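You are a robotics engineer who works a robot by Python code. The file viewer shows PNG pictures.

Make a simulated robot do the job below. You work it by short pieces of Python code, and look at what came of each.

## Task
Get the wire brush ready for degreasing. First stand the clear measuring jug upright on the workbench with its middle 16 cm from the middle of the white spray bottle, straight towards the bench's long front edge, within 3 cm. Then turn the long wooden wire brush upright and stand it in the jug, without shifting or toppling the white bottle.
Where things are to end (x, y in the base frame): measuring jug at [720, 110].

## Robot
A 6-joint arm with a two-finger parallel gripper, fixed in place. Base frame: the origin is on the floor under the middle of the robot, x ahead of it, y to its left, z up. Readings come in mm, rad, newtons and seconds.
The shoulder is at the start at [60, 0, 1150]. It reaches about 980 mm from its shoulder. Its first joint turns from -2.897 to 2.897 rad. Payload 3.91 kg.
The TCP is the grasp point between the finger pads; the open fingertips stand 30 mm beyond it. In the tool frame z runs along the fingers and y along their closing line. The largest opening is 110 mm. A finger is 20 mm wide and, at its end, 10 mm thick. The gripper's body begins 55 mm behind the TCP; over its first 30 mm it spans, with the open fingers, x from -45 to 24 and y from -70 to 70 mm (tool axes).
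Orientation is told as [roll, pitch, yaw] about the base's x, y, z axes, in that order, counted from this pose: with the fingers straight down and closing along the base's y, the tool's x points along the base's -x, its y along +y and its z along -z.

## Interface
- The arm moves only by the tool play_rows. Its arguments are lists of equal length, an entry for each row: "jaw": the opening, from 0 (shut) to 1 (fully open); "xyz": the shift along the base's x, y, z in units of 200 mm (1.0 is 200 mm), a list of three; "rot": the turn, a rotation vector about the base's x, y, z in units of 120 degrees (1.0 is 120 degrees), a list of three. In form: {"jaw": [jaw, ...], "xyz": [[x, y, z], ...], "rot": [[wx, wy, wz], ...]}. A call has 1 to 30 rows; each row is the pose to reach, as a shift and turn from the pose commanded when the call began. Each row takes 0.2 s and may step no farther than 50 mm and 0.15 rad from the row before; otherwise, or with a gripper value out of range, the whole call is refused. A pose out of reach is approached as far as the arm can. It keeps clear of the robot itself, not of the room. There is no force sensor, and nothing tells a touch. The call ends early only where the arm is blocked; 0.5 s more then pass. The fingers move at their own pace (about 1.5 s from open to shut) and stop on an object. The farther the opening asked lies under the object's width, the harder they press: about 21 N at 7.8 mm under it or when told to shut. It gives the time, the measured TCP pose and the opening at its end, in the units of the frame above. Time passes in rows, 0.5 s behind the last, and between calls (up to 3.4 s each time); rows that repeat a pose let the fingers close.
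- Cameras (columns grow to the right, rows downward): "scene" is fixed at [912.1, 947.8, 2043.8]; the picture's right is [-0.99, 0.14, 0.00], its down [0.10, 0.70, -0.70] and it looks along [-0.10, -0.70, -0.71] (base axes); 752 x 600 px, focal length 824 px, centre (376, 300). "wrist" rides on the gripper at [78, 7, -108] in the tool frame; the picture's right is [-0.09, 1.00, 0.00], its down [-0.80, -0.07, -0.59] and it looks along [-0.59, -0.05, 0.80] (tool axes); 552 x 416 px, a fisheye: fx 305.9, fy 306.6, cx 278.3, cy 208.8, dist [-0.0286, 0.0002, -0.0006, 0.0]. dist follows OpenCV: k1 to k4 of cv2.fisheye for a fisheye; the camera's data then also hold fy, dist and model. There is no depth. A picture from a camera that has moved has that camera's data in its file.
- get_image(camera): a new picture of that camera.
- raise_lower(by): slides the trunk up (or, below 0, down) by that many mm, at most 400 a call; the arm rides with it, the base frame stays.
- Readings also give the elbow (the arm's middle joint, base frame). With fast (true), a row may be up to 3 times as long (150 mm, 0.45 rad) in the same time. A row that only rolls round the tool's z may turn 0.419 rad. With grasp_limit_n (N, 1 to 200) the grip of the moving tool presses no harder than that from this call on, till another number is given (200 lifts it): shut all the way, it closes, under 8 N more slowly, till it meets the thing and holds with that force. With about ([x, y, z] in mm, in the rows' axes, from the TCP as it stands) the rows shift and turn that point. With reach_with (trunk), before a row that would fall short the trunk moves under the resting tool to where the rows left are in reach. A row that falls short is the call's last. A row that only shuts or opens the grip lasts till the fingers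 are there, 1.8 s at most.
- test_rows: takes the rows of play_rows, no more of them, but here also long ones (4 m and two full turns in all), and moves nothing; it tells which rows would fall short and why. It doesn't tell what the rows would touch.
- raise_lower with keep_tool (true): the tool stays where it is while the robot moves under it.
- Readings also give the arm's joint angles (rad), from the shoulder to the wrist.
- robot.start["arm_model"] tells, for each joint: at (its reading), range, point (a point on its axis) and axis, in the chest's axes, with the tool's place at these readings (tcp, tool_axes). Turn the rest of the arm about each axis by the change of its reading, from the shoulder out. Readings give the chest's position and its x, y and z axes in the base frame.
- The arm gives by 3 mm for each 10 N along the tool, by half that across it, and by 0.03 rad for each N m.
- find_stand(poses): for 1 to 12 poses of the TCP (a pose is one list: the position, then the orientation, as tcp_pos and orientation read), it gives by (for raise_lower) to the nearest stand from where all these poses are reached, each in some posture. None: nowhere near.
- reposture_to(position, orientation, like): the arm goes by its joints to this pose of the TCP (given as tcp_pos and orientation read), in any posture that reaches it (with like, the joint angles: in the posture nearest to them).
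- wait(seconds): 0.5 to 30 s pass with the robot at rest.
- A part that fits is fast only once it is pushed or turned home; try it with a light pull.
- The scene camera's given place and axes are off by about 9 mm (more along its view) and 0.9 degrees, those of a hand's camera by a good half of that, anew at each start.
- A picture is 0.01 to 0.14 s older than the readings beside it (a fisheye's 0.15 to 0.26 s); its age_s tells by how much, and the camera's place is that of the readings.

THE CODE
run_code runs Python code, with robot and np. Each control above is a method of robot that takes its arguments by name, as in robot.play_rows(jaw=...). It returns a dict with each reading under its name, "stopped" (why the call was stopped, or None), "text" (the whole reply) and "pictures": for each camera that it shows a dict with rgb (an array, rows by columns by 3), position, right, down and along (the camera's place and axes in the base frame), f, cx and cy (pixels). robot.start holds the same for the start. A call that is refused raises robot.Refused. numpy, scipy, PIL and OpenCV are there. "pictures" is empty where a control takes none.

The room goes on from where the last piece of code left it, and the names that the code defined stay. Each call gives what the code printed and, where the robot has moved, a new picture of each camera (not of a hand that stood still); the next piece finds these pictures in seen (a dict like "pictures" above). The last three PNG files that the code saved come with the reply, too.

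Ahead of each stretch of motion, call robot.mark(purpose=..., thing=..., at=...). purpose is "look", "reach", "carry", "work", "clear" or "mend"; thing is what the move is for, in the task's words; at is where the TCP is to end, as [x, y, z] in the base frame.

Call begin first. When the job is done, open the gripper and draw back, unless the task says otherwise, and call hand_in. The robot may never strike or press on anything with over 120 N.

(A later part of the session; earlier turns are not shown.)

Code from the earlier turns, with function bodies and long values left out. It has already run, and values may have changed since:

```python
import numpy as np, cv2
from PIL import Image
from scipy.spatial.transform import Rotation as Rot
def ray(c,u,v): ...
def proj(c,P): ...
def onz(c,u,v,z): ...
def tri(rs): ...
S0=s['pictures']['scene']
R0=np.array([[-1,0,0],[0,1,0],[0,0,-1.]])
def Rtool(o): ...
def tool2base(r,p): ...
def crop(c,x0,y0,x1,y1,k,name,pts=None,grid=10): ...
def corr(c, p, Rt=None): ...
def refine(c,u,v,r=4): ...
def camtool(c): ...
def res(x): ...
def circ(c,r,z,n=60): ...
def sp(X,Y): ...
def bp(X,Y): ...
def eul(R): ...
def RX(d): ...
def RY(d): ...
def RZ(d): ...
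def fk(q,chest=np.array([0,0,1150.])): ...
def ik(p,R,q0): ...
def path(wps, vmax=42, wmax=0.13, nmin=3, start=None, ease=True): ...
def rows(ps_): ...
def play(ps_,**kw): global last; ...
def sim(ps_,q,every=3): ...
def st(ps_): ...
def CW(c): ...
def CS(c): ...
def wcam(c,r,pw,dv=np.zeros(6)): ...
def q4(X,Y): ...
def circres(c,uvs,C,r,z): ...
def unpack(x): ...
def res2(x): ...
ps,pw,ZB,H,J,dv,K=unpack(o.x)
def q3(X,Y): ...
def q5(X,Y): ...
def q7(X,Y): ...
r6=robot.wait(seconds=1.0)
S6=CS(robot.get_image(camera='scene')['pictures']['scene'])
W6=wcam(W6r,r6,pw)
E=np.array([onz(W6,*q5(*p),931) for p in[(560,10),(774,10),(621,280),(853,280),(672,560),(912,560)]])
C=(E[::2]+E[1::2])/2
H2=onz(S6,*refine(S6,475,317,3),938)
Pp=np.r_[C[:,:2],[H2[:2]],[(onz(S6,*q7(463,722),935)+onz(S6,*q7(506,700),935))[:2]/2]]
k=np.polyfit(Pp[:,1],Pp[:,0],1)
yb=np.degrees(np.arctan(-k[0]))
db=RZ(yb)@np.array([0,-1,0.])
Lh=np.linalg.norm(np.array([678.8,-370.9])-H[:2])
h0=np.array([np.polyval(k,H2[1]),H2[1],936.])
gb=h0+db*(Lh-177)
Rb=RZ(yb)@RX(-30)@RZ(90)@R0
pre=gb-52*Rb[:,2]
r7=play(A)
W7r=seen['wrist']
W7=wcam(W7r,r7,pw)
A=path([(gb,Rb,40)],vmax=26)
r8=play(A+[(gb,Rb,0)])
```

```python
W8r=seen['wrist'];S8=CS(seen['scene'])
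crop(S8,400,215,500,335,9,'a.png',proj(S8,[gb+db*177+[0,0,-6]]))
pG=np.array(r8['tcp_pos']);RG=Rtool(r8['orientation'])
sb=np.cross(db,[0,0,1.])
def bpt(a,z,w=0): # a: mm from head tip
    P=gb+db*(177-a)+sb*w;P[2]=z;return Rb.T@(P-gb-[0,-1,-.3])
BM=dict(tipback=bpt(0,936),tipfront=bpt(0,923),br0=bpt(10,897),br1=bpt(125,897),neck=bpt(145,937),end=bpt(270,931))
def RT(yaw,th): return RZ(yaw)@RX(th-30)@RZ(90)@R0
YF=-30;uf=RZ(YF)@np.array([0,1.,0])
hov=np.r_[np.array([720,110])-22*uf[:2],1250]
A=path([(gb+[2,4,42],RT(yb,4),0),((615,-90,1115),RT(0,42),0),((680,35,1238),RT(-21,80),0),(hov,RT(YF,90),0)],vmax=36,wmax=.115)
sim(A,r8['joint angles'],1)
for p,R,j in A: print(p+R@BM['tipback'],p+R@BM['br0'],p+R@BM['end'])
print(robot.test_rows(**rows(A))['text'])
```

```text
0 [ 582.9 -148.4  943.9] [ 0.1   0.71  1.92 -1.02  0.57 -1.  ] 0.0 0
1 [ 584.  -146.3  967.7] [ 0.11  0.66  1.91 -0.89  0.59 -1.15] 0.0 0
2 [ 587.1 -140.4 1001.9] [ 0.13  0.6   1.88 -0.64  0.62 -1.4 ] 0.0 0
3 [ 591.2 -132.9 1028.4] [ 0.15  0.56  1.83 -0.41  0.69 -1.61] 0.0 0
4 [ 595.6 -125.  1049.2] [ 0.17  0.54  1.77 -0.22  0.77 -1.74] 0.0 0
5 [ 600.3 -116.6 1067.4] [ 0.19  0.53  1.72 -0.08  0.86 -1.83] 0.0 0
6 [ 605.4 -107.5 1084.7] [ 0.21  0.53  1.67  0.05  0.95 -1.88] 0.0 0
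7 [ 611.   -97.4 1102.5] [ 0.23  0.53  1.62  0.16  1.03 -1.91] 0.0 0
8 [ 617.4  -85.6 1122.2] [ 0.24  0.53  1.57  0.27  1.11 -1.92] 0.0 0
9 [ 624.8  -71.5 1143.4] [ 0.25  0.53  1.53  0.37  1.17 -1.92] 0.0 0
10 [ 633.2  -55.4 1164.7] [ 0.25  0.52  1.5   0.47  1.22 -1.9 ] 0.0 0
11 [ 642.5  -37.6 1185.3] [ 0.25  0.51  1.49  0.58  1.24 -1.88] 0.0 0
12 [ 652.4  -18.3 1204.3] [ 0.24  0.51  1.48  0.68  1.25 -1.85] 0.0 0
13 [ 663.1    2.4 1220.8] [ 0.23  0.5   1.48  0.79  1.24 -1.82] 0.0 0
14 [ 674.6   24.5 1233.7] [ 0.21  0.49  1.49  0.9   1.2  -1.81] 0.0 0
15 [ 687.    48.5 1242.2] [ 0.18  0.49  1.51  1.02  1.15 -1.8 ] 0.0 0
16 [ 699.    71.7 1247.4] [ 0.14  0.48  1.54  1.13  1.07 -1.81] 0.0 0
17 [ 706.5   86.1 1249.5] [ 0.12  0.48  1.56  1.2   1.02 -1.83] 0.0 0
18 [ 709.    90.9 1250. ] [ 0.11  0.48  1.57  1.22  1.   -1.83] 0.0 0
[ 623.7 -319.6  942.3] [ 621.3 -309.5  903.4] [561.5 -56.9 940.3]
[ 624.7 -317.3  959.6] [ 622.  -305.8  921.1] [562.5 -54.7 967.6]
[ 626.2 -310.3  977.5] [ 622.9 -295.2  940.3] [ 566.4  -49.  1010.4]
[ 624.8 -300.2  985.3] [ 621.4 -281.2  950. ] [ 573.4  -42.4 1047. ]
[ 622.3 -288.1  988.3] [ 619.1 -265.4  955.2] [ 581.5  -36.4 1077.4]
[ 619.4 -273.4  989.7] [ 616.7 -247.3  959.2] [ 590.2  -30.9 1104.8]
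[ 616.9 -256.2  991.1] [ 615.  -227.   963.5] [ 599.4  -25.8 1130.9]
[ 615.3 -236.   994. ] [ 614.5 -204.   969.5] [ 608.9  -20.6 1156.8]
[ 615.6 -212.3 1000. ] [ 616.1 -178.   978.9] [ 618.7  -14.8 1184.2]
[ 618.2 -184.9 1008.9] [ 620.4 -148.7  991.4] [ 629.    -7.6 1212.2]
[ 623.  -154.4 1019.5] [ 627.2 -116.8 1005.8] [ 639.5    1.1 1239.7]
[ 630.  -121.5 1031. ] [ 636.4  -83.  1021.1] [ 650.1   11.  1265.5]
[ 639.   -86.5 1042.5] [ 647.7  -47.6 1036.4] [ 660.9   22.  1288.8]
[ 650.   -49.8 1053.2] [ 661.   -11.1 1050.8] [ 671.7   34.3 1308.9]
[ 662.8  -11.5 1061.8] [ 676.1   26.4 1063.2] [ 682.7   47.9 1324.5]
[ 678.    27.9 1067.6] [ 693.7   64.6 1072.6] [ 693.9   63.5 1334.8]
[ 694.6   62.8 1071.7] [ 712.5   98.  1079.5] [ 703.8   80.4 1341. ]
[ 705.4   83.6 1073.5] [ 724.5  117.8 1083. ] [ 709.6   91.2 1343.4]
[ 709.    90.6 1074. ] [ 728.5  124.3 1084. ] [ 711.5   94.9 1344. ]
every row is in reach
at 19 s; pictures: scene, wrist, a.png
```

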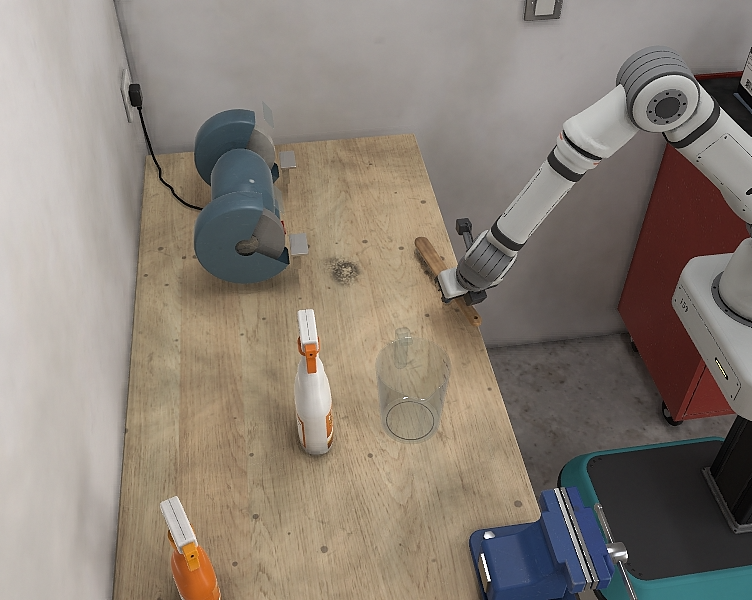

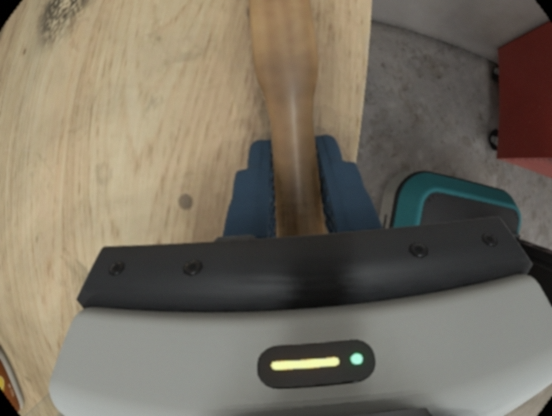

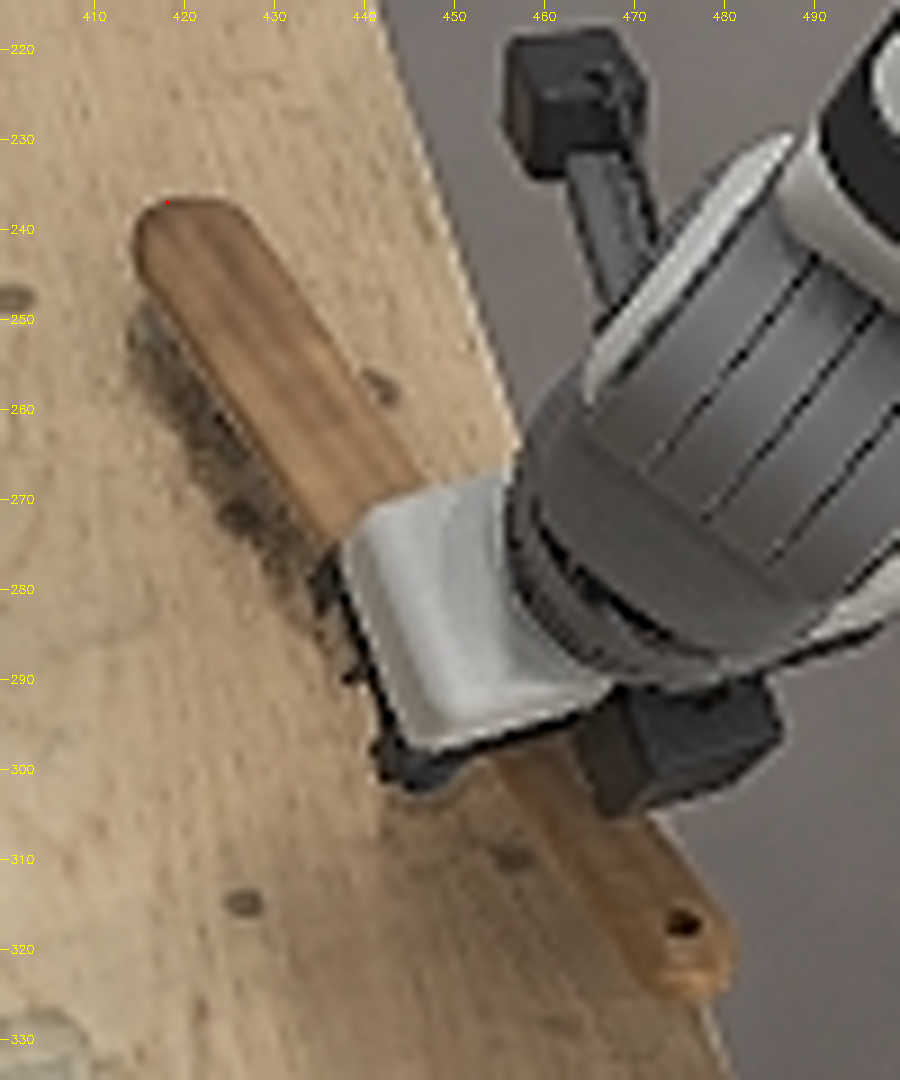

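```python
robot.mark(purpose='carry',thing='long wooden wire brush',at=[688,55,1074])
hov[2]=1252
A=path([(gb+[2,4,42],RT(yb,4),0),((615,-90,1120),RT(0,42),0),((680,35,1244),RT(-21,80),0),(hov,RT(YF,90),0)],vmax=36,wmax=.115)
r9=play(A)
```

```text
clock: 22.8
tcp_pos: [707.8, 91.1, 1251.0]
orientation: [0.004, -1.046, 1.044]
grip_width: 19.9
joint angles: [0.113, 0.471, 0.0, 1.569, 1.222, 1.009, -1.827]
elbow: [274.6, -27.5, 1489.1]
joints allow a turn about the tool's z of: [4.712, -1.047]
trunk travel left (down, up): [-575.0, 35.0]
chest position: [0.3, -0.1, 1149.9]
chest axes: [[1.0, 0.0, -0.0002], [0.0, 1.0, 0.0], [0.0002, 0.0, 1.0]]
stopped None err [-1.2  0.2 -1. ] [-0.   0.1  0. ]
at 23 s; pictures: scene, wrist
```

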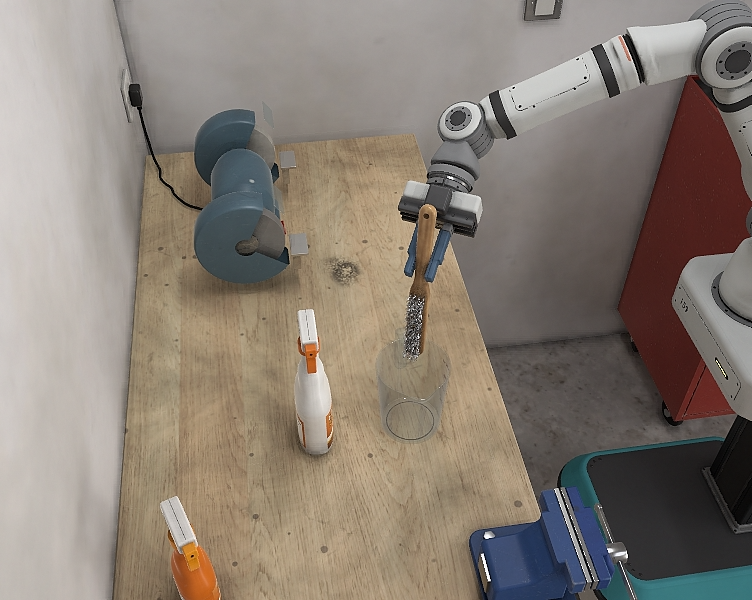

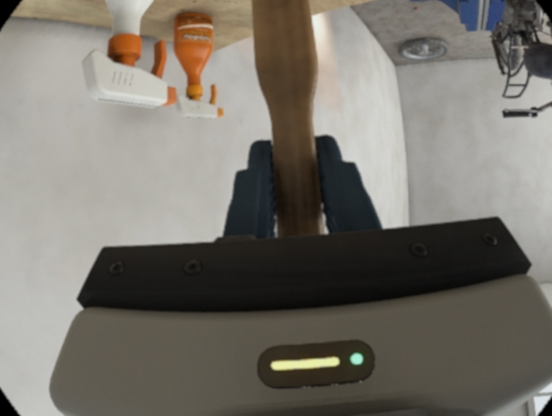

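```python
W9r=seen['wrist'];S9=CS(seen['scene']);p9=np.array(r9['tcp_pos']);R9=Rtool(r9['orientation'])
pts=[bpt(0,930),bpt(10,897,12),bpt(10,897,-12),bpt(125,897,12),bpt(125,897,-12),bpt(254.7,922),bpt(270,930),bpt(15,936,15),bpt(15,936,-15),bpt(15,923,15),bpt(15,923,-15),bpt(120,936,15),bpt(120,936,-15)]
crop(S9,380,190,470,380,7,'a.png',proj(S9,[p9+R9@p for p in pts]))
crop(S9,380,190,470,380,7,'c.png')
a=np.concatenate([W8r['rgb'][0:250,220:370],W9r['rgb'][0:250,220:370]],1)
Image.fromarray(a).resize((1200,1000),Image.BICUBIC).save('b.png')
```

```text
at 23 s; pictures: a.png, c.png, b.png
```

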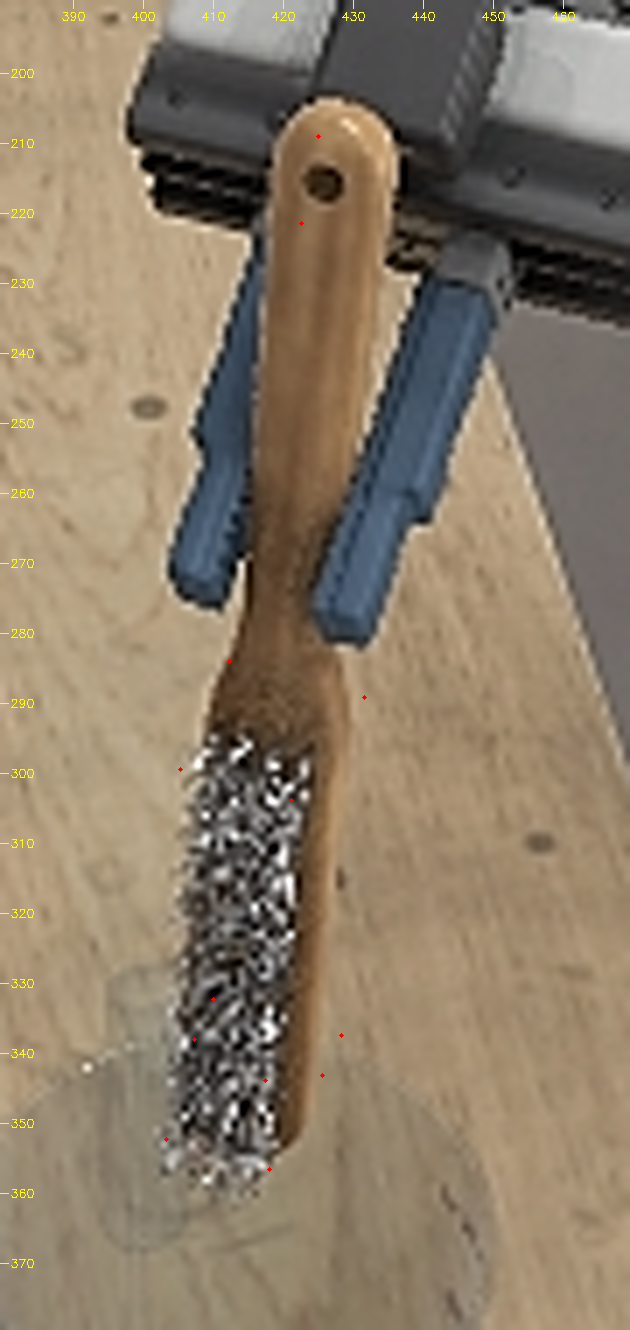

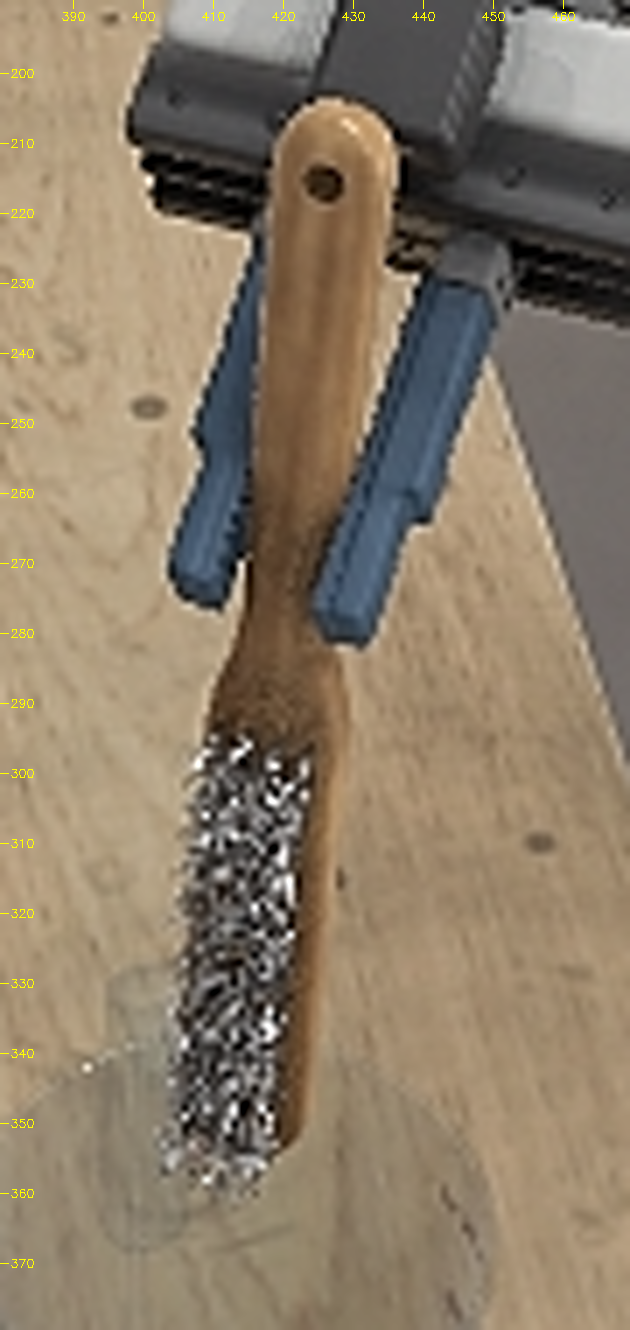

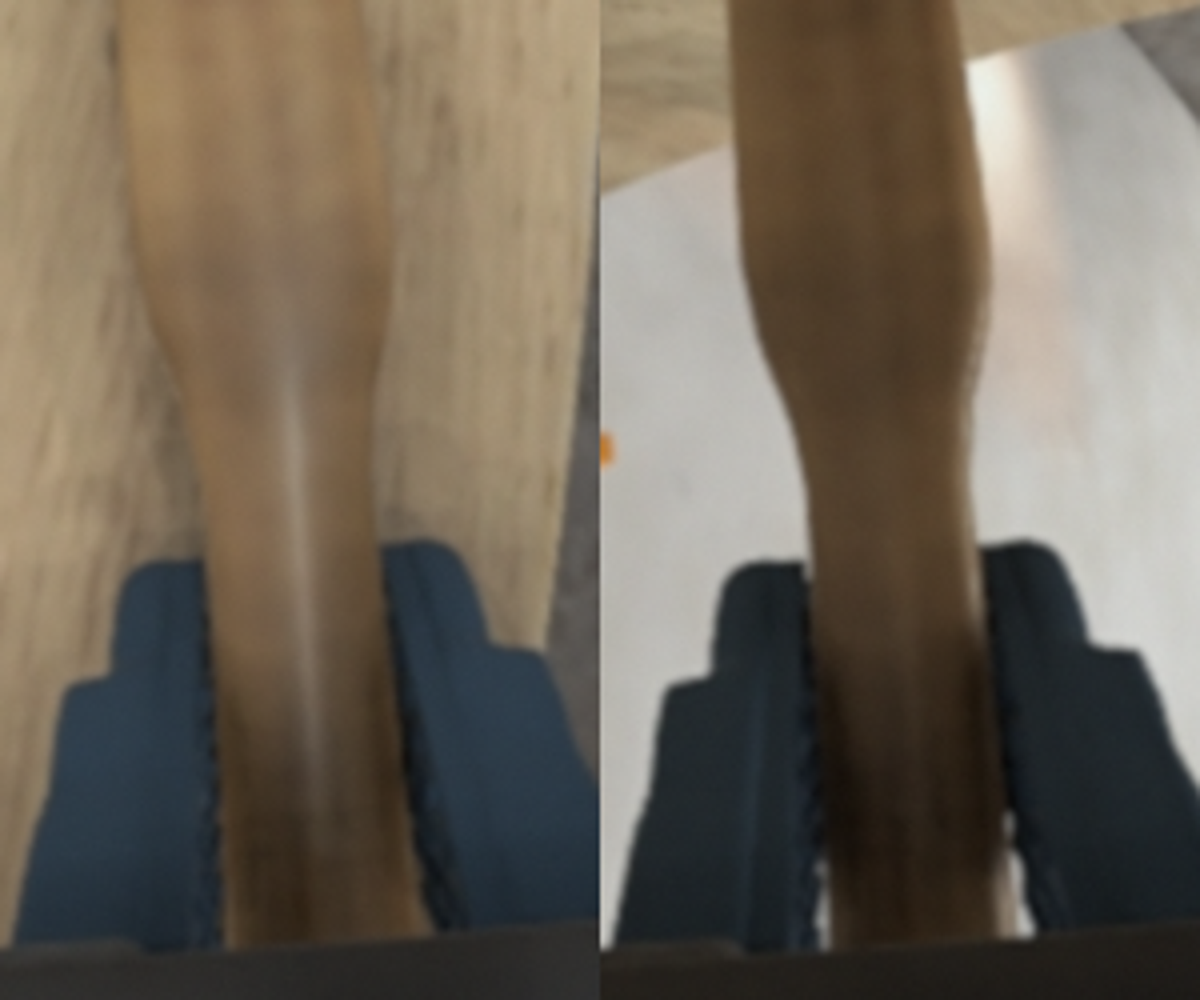

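```python
def piv(p,phi):
    c=bpt(177,930.5)
    ax=Rb.T@(RZ(yb)@np.array([1.,0,0]))
    return c+Rot.from_rotvec(ax*np.radians(phi)).apply(np.array(p)-c)
ft=np.array([[sx*10,sy*y,30] for sy in(1,-1) for y in(10,20) for sx in (1,-1)],float)
def outline(z):
    L=[(0,0),(1.5,6.5),(5,11),(10,14),(16,15),(60,15.3),(120,15.3),(150,9),(200,11),(255,12.3),(264,10),(269,5),(270,0)]
    return [bpt(a,z,sw*w) for a,w in L for sw in(1,-1)]
ims=[]
for phi in(4,6):
    pts=[piv(p,phi) for p in outline(930)+[bpt(254.7,924)]+[bpt(a,897,w) for a in(8,122) for w in(-11,11)]]
    crop(S9,380,190,470,380,7,'t.png',proj(S9,[p9+R9@p for p in pts+list(ft)]));ims.append(np.array(Image.open('t.png')))
Image.fromarray(np.concatenate(ims,1)).save('a.png')
# wrist silhouettes
def edges(c,row,lo,hi):
    g=cv2.GaussianBlur(c['rgb'].astype(float),(0,0),.7)[row];d=np.linalg.norm(np.gradient(g,axis=0),axis=1)
    out=[]
    for m in(lo,hi):
        m=int(round(m));i=m-4+np.argmax(d[m-4:m+5]);a,b,cc=d[i-1:i+2];out.append(i+.5*(a-cc)/(a-2*b+cc))
    return out
W8=wcam(W8r,r8,pw);W9=wcam(W9r,r9,pw)
def inbrush(c,r,uv,phi,z=931):
    p=np.array(r['tcp_pos']);R=Rtool(r['orientation']);o,d=ray(c,*uv);o=R.T@(o-p);d=R.T@d
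    O=piv(bpt(0,z),phi);ea=piv(bpt(1,z),phi)-O;ew=piv(bpt(0,z,1),phi)-O
    return np.linalg.solve(np.c_[ea,ew,-d],o-O)[:2]
for row,l8,h8,l9,h9 in[(3,250,310,252,309),(20,251,312,253,311),(40,251,315,254,314),(60,253,317,255,317),(80,258,316,259,316),(100,266,313,267,313),(120,270,313,271,312)]:
    e8=edges(W8r,row,l8,h8);e9=edges(W9r,row,l9,h9)
    a=[inbrush(W8,r8,(u,row),0) for u in e8];t='%d | a %.1f w %.1f c %.1f ||'%(row,(a[0][0]+a[1][0])/2,abs(a[0][1]-a[1][1]),(a[0][1]+a[1][1])/2)
    for phi in(2,4,6):
        a=[inbrush(W9,r9,(u,row),phi) for u in e9];t+=' a %.1f w %.1f c %.1f |'%((a[0][0]+a[1][0])/2,abs(a[0][1]-a[1][1]),(a[0][1]+a[1][1])/2)
    print(t)
import os;os.remove('t.png')
```

```text
3 | a 86.0 w 30.0 c -0.2 || a 84.1 w 27.7 c 0.3 | a 81.8 w 28.4 c 0.3 | a 79.3 w 29.1 c 0.4 |
20 | a 96.4 w 30.1 c 1.0 || a 94.8 w 28.0 c 0.3 | a 93.0 w 28.6 c 0.3 | a 91.1 w 29.3 c 0.4 |
40 | a 107.7 w 30.0 c 1.3 || a 106.5 w 28.2 c 0.4 | a 105.2 w 28.7 c 0.4 | a 103.7 w 29.3 c 0.4 |
60 | a 118.0 w 30.7 c -0.3 || a 117.3 w 28.4 c 0.2 | a 116.4 w 28.9 c 0.3 | a 115.3 w 29.3 c 0.3 |
80 | a 128.0 w 26.4 c -0.2 || a 127.5 w 26.3 c 0.2 | a 126.8 w 26.6 c 0.2 | a 126.1 w 27.0 c 0.2 |
100 | a 137.3 w 25.6 c -2.2 || a 137.2 w 20.9 c -0.0 | a 136.8 w 21.1 c -0.0 | a 136.3 w 21.3 c 0.0 |
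120 | a 146.6 w 18.7 c 0.4 || a 146.4 w 18.0 c 0.2 | a 146.2 w 18.2 c 0.2 | a 146.0 w 18.3 c 0.2 |
at 23 s; pictures: a.png
```

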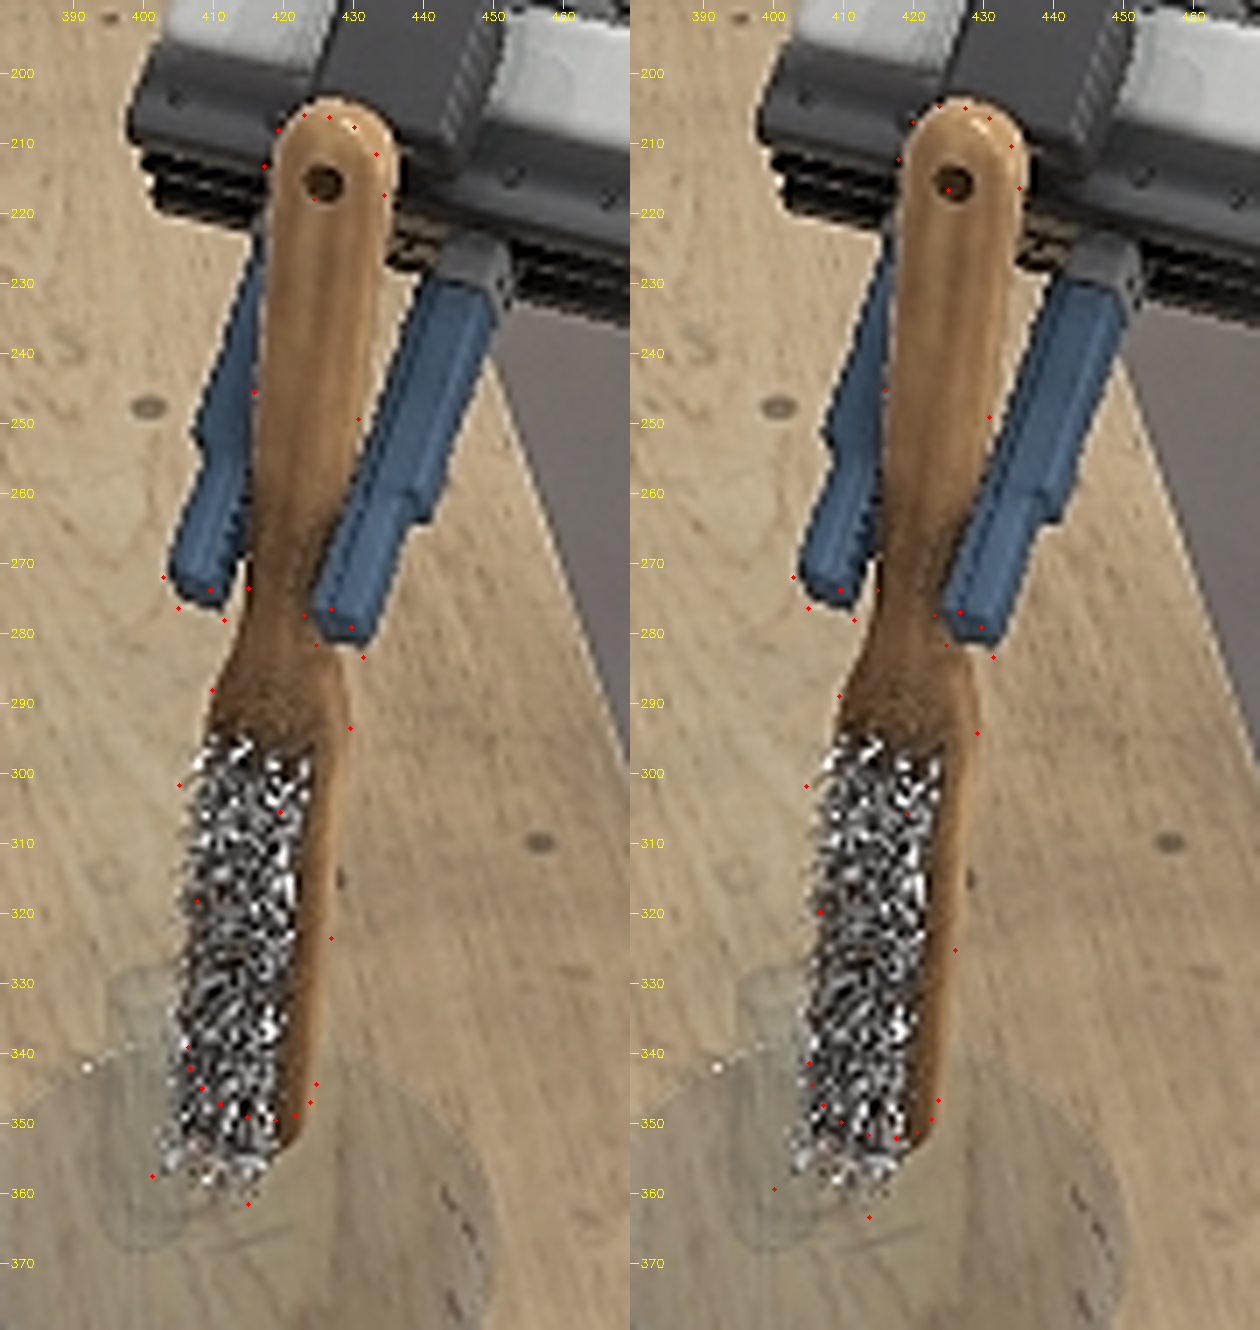

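```python
PH=6;RF=RT(YF,99)
foot=min([RF@piv(bpt(a,z),PH) for a,z in[(0,934),(1,936),(0,924),(8,897)]],key=lambda v:v[2])
zt=902.-foot[2]
b0=RF@piv(bpt(100,936.5),PH);b1=RF@piv(bpt(160,936.5),PH)
t=(1042.4-zt-b0[2])/(b1[2]-b0[2]);br=b0+t*(b1-b0)
pf=np.r_[np.array([720,110])-54.5*uf[:2]-br[:2],zt];print(pf,'a at rim',100+60*t,'foot',pf+foot)
A=path([(pf+[0,0,100]+14*uf,RT(YF,95),0),(pf+[0,0,35]+4*uf,RF,0),(pf+[0,0,5]+.5*uf,RF,0)],vmax=28)+[(pf+[0,0,2],RF,0),(pf,RF,0)]
def rad(P): return (round(float((P[:2]-[720,110])@uf[:2])),round(float(P[2])))
for p,R,j in A: print(p,[rad(p+R@piv(bpt(a,z),PH)) for a,z in[(0,936),(8,897),(122,897),(120,936)]],'cam',rad(p+R@np.array([90,0,-108])),'body',rad(p+R@np.array([24,0,-55])),'tip',rad(p+R@np.array([10,0,30])))
sim(A,r9['joint angles'],2)
tr=robot.test_rows(**rows(A))['text'];print(tr)
if 'every row' in tr:
    robot.mark(purpose='carry',thing='long wooden wire brush',at=pf.tolist())
    r10=play(A)
```

```text
[ 688.9   56.7 1072.1] a at rim 146.0226487106536 foot [712.9  97.6 902. ]
[ 707.8   88.9 1246.2] [(-5, 1071), (33, 1083), (20, 1196), (-18, 1190)] cam (-163, 1221) body (-84, 1253) tip (-3, 1223)
[ 704.3   83.  1228.6] [(-9, 1054), (29, 1067), (14, 1180), (-24, 1173)] cam (-169, 1201) body (-91, 1234) tip (-10, 1206)
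[ 699.8   75.4 1202.4] [(-12, 1028), (25, 1042), (7, 1155), (-31, 1147)] cam (-177, 1171) body (-100, 1206) tip (-18, 1180)
[ 696.3   69.5 1175.7] [(-14, 1002), (23, 1017), (1, 1129), (-37, 1120)] cam (-183, 1140) body (-107, 1177) tip (-24, 1154)
[ 693.8   65.1 1148.5] [(-13, 976), (23, 993), (-2, 1104), (-40, 1093)] cam (-187, 1108) body (-112, 1148) tip (-28, 1128)
[ 691.9   61.7 1121.2] [(-11, 950), (24, 968), (-5, 1078), (-42, 1066)] cam (-189, 1077) body (-116, 1119) tip (-32, 1101)
[ 690.3   59.  1096.7] [(-14, 926), (22, 944), (-7, 1054), (-45, 1042)] cam (-192, 1051) body (-119, 1094) tip (-35, 1077)
[ 689.5   57.6 1082. ] [(-15, 911), (20, 929), (-9, 1039), (-46, 1027)] cam (-194, 1037) body (-121, 1079) tip (-36, 1062)
[ 689.2   57.1 1077.1] [(-16, 906), (20, 924), (-10, 1034), (-47, 1022)] cam (-194, 1032) body (-121, 1074) tip (-37, 1057)
[ 688.9   56.7 1074.1] [(-16, 903), (19, 921), (-10, 1031), (-47, 1019)] cam (-195, 1029) body (-122, 1071) tip (-37, 1054)
[ 688.9   56.7 1072.1] [(-16, 901), (19, 919), (-10, 1029), (-47, 1017)] cam (-195, 1027) body (-122, 1069) tip (-37, 1052)
0 [ 707.8   88.9 1246.2] [ 0.12  0.48  1.58  1.24  1.01 -1.85] 0.0 0
2 [ 699.8   75.4 1202.4] [ 0.15  0.52  1.67  1.36  1.02 -2.04] 0.0 0
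4 [ 693.8   65.1 1148.5] [ 0.18  0.6   1.74  1.49  1.05 -2.25] 0.0 0
6 [ 690.3   59.  1096.7] [ 0.2   0.69  1.77  1.58  1.09 -2.4 ] 0.0 0
8 [ 689.2   57.1 1077.1] [ 0.2   0.72  1.78  1.6   1.09 -2.45] 0.0 0
10 [ 688.9   56.7 1072.1] [ 0.2   0.73  1.78  1.6   1.09 -2.46] 0.0 0
every row is in reach
clock: 25.2
tcp_pos: [687.6, 56.3, 1076.4]
orientation: [0.007, -1.208, 1.04]
grip_width: 19.9
joint angles: [0.204, 0.728, 0.0, 1.778, 1.597, 1.094, -2.452]
elbow: [346.0, -62.4, 1424.2]
joints allow a turn about the tool's z of: [5.411, -0.524]
trunk travel left (down, up): [-575.0, 35.0]
chest position: [0.6, -0.2, 1150.2]
chest axes: [[1.0, 0.0, 0.0005], [0.0, 1.0, 0.0002], [-0.0005, -0.0002, 1.0]]
stopped None err [-1.3 -0.4  4.3] [ 0.3  0.  -0. ]
at 25 s; pictures: scene, wrist
```

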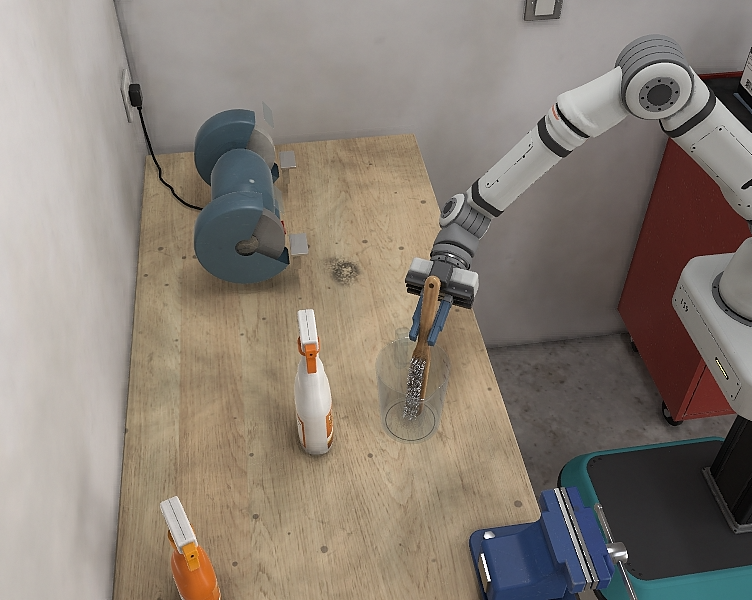

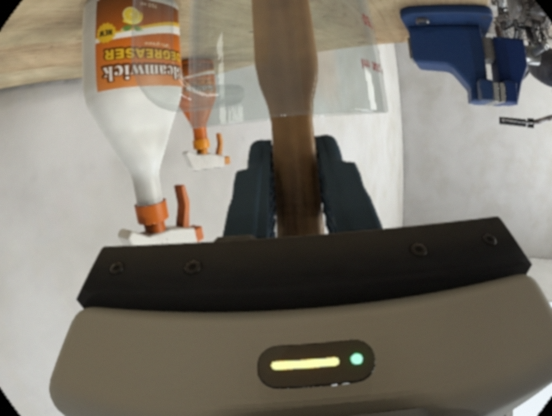

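```python
W10r=seen['wrist'];S10=CS(seen['scene']);p10=np.array(r10['tcp_pos']);R10=Rtool(r10['orientation']);W10=wcam(W10r,r10,pw)
ims=[]
jug=np.r_[circ((720,110),40.4,ZB+1,30),circ((720,110),59.1,ZB+145.4,40)]
for phi in(6,9):
    pts=[piv(p,phi) for p in outline(930)+[bpt(254.7,924)]+[bpt(a,897,w) for a in(8,122) for w in(-11,11)]]
    crop(S10,370,265,465,450,7,'t.png',proj(S10,np.r_[[p10+R10@p for p in pts+list(ft)],jug]));ims.append(np.array(Image.open('t.png')))
Image.fromarray(np.concatenate(ims,1)).save('a.png');os.remove('t.png')
a=np.concatenate([W9r['rgb'][0:250,220:370],W10r['rgb'][0:250,220:370]],1)
Image.fromarray(a).resize((1200,1000),Image.BICUBIC).save('b.png')
for row,l9,h9 in[(3,252,309),(20,253,311),(40,254,314),(60,255,317)]:
    print(np.array(edges(W9r,row,l9,h9)),np.array(edges(W10r,row,l9+1,h9-1)))
```

```text
[251.4 308.3] [251.4 308.1]
[252.3 311.2] [252.2 310.7]
[253.5 314.4] [253.5 313.6]
[254.4 317. ] [254.3 317. ]
at 25 s; pictures: a.png, b.png
```

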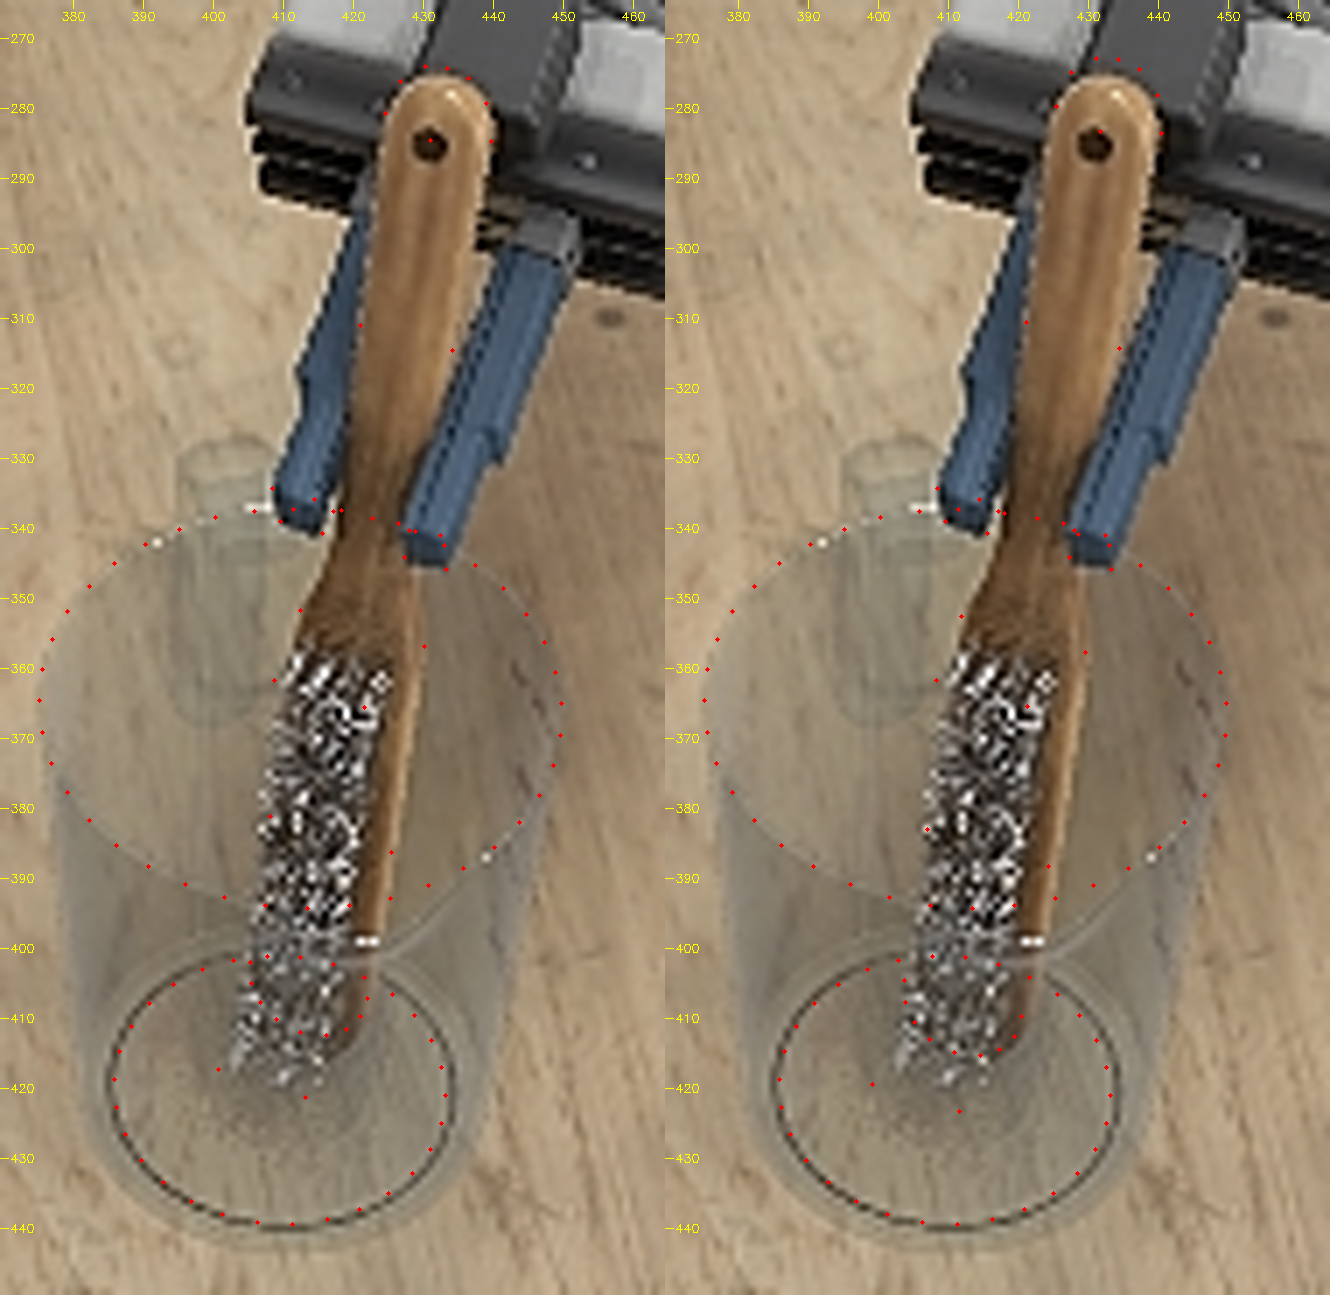

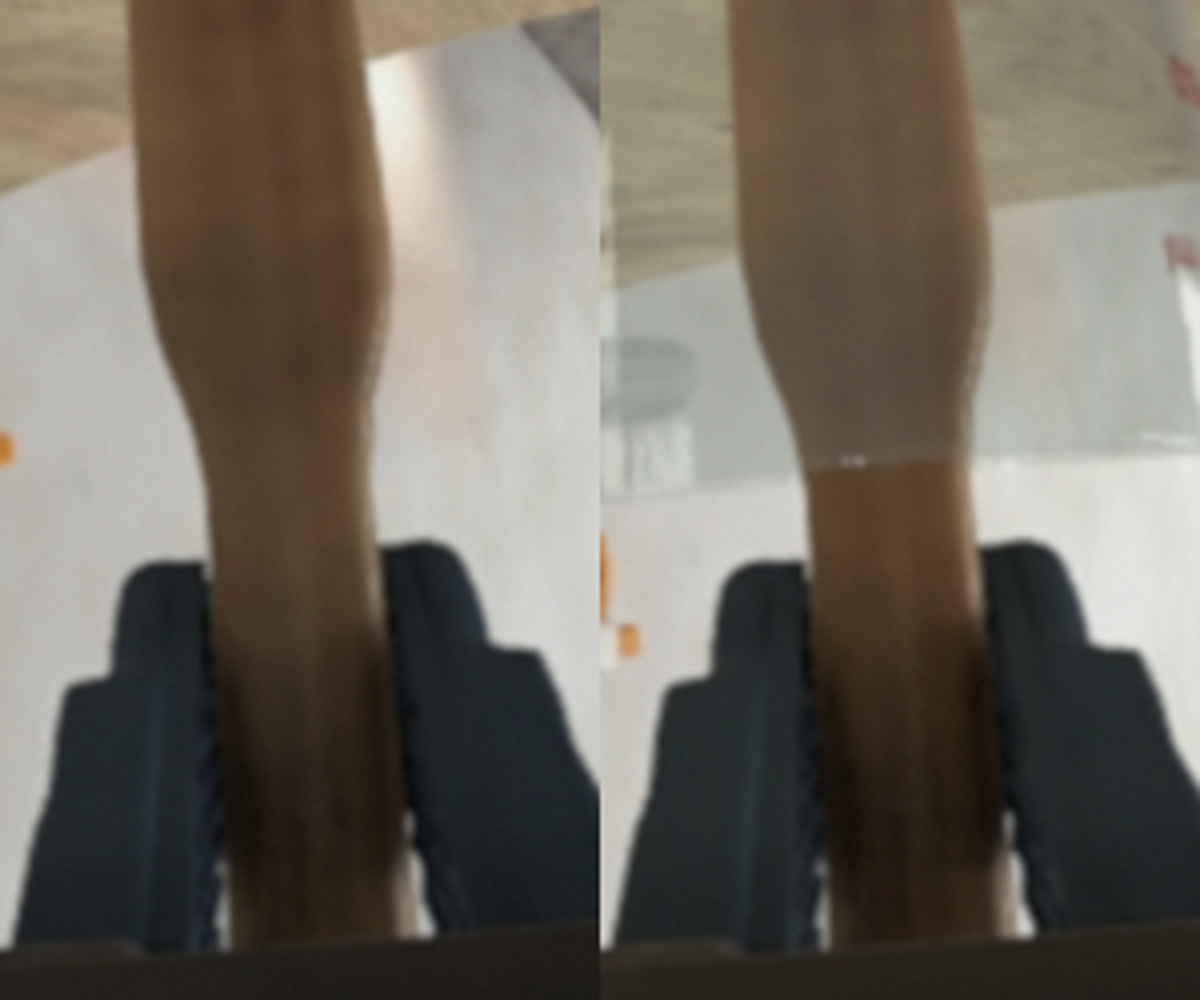

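```python
pr=pf+[0,0,5]
back=pr-95*RF[:,2]+[0,0,25]
robot.mark(purpose='clear',thing='long wooden wire brush',at=back.tolist())
r11=play([(pf+[0,0,2.5],RF,0),(pr,RF,0),(pr,RF,60)])
```

```text
clock: 26.5
tcp_pos: [688.6, 56.3, 1077.8]
orientation: [-0.002, -1.2, 1.051]
grip_width: 59.8
joint angles: [0.202, 0.719, 0.0, 1.782, 1.592, 1.087, -2.447]
elbow: [344.8, -58.8, 1426.0]
joints allow a turn about the tool's z of: [5.411, -0.524]
trunk travel left (down, up): [-575.0, 35.0]
chest position: [0.5, 0.6, 1150.2]
chest axes: [[1.0, 0.0, -0.0002], [0.0, 1.0, 0.0], [0.0002, 0.0, 1.0]]
stopped None err [-0.3 -0.4  0.7] [-0.2  0.1  0.1]
at 27 s; pictures: scene, wrist
```

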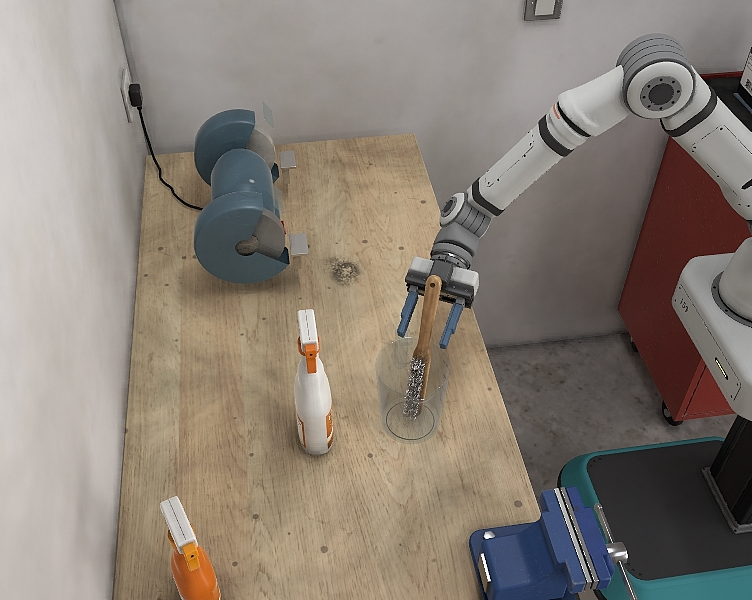

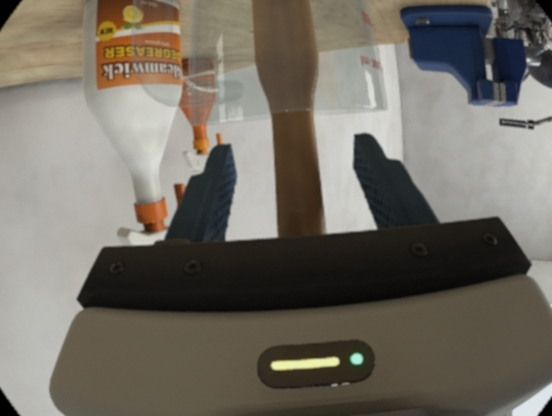

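```python
back=pr-130*RF[:,2]+[0,0,25]
robot.mark(purpose='clear',thing='long wooden wire brush',at=back.tolist())
A=path([(pr-55*RF[:,2],RF,80),(back,RF,110)],vmax=34)
sim(A,r11['joint angles'],2)
tr=robot.test_rows(**rows(A))['text'];print(tr)
if 'every row' in tr: r12=play(A)
```

```text
0 [ 685.5   50.7 1079.1] [ 0.21  0.72  1.79  1.59  1.1  -2.45] 0.0 63
2 [ 661.     8.2 1099.2] [ 0.3   0.66  1.83  1.51  1.15 -2.43] 0.0 82
4 [ 636.5  -34.2 1133.2] [ 0.39  0.58  1.85  1.42  1.21 -2.38] 0.0 103
6 [ 628.3  -48.4 1148.7] [ 0.43  0.55  1.85  1.39  1.24 -2.36] 0.0 110
every row is in reach
clock: 28.3
tcp_pos: [627.2, -49.6, 1149.3]
orientation: [0.001, -1.207, 1.045]
grip_width: 108.1
joint angles: [0.428, 0.55, 0.0, 1.857, 1.388, 1.239, -2.358]
elbow: [276.3, -100.1, 1473.6]
joints allow a turn about the tool's z of: [5.236, -0.524]
trunk travel left (down, up): [-575.0, 35.0]
chest position: [0.4, 0.6, 1150.2]
chest axes: [[1.0, 0.0, -0.0001], [0.0, 1.0, 0.0], [0.0001, 0.0, 1.0]]
stopped None err [-1.1 -1.2  0.6] [ 0.1 -0.1 -0.1]
at 28 s; pictures: scene, wrist
```

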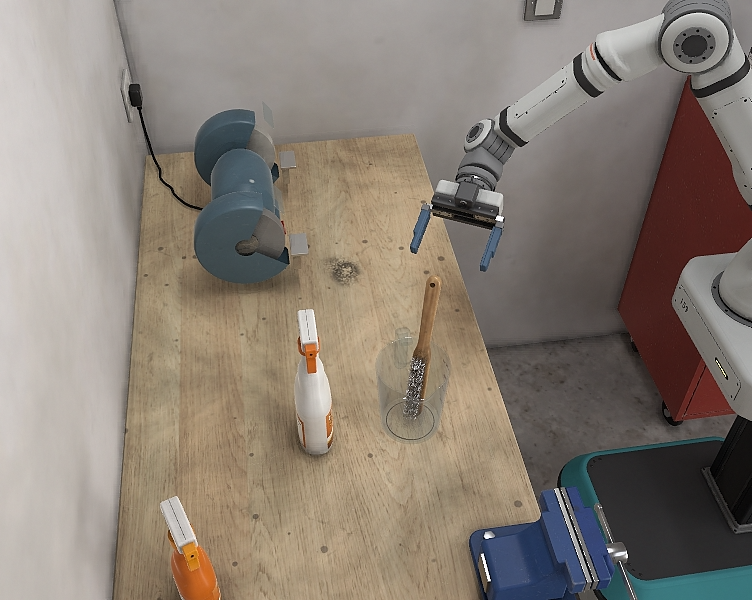

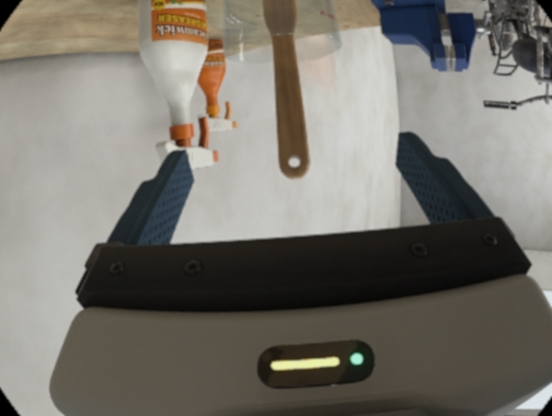

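```python
Sa=seen['scene']
r13=robot.wait(seconds=2.0)
Sb=CS(robot.get_image(camera='scene')['pictures']['scene']);Wb=wcam(robot.get_image(camera='wrist')['pictures']['wrist'],r13,pw)
print('hole before/after',refine(Sa,432,285,3),refine(Sb,432,285,3))
Ph,e=tri([ray(Sb,*refine(Sb,432,285,3)),ray(Wb,293.5,162)]);v=Ph-(pr+foot);print(Ph,e,'lean',np.degrees(np.arccos(v[2]/np.linalg.norm(v))))
print('nozzle start/now',refine(S0,310.5,354.5,3),refine(Sb,310.5,354.5,3))
print('bottle diff',np.abs(Sb['rgb'][305:455,295:333].astype(int)-S0['rgb'][305:455,295:333]).mean())
crop(Sb,280,265,470,465,5,'a.png',proj(Sb,np.r_[circ((720,110),40.4,ZB+1,30),circ((720,110),59.1,ZB+145.4,40)]))
```

```text
hole before/after (np.float64(432.0844112217459), np.float64(284.61486904252104)) (np.float64(432.07924564284065), np.float64(284.61729040760594))
[ 681.4   45.5 1152.2] [0.4, 0.4] lean 13.943457306049313
nozzle start/now (np.float64(310.69058731790693), np.float64(354.37664307856585)) (np.float64(310.7063174558712), np.float64(354.376001259685))
bottle diff 3.5697076023391814
at 30 s; pictures: scene, wrist, a.png
```

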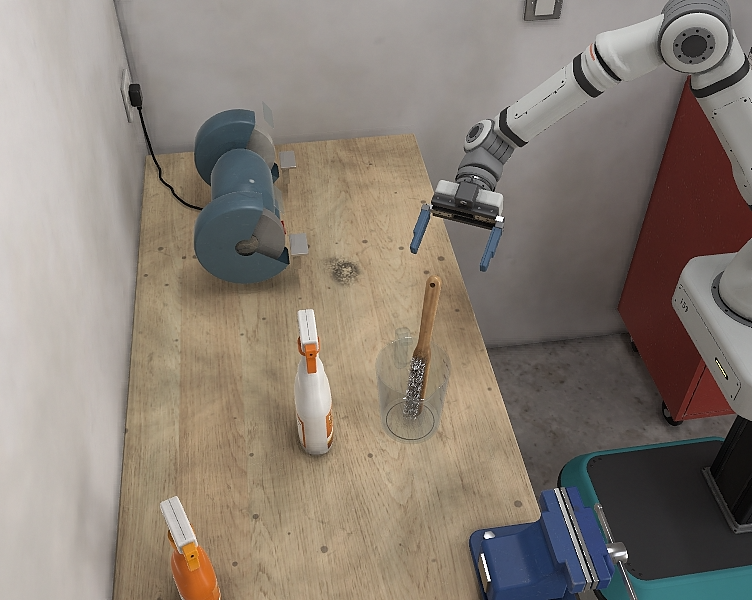

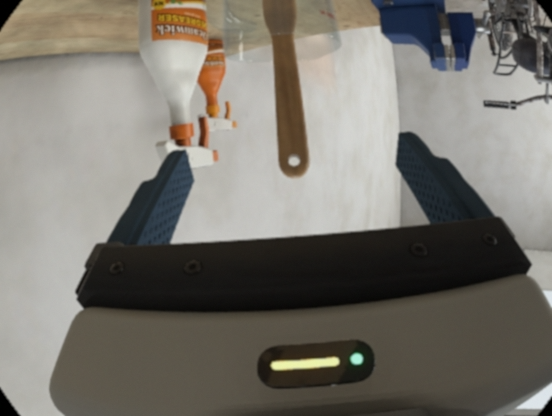

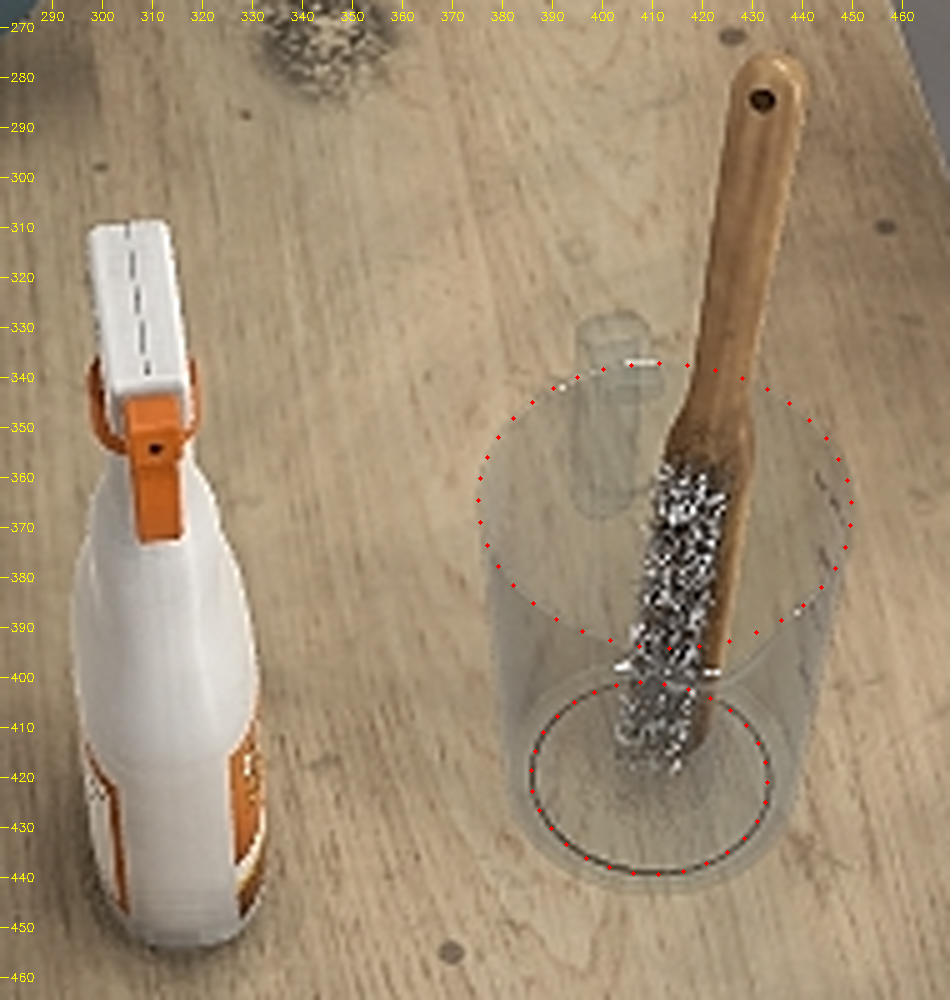

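Request:
hand_in()

```text
Handed in.
```

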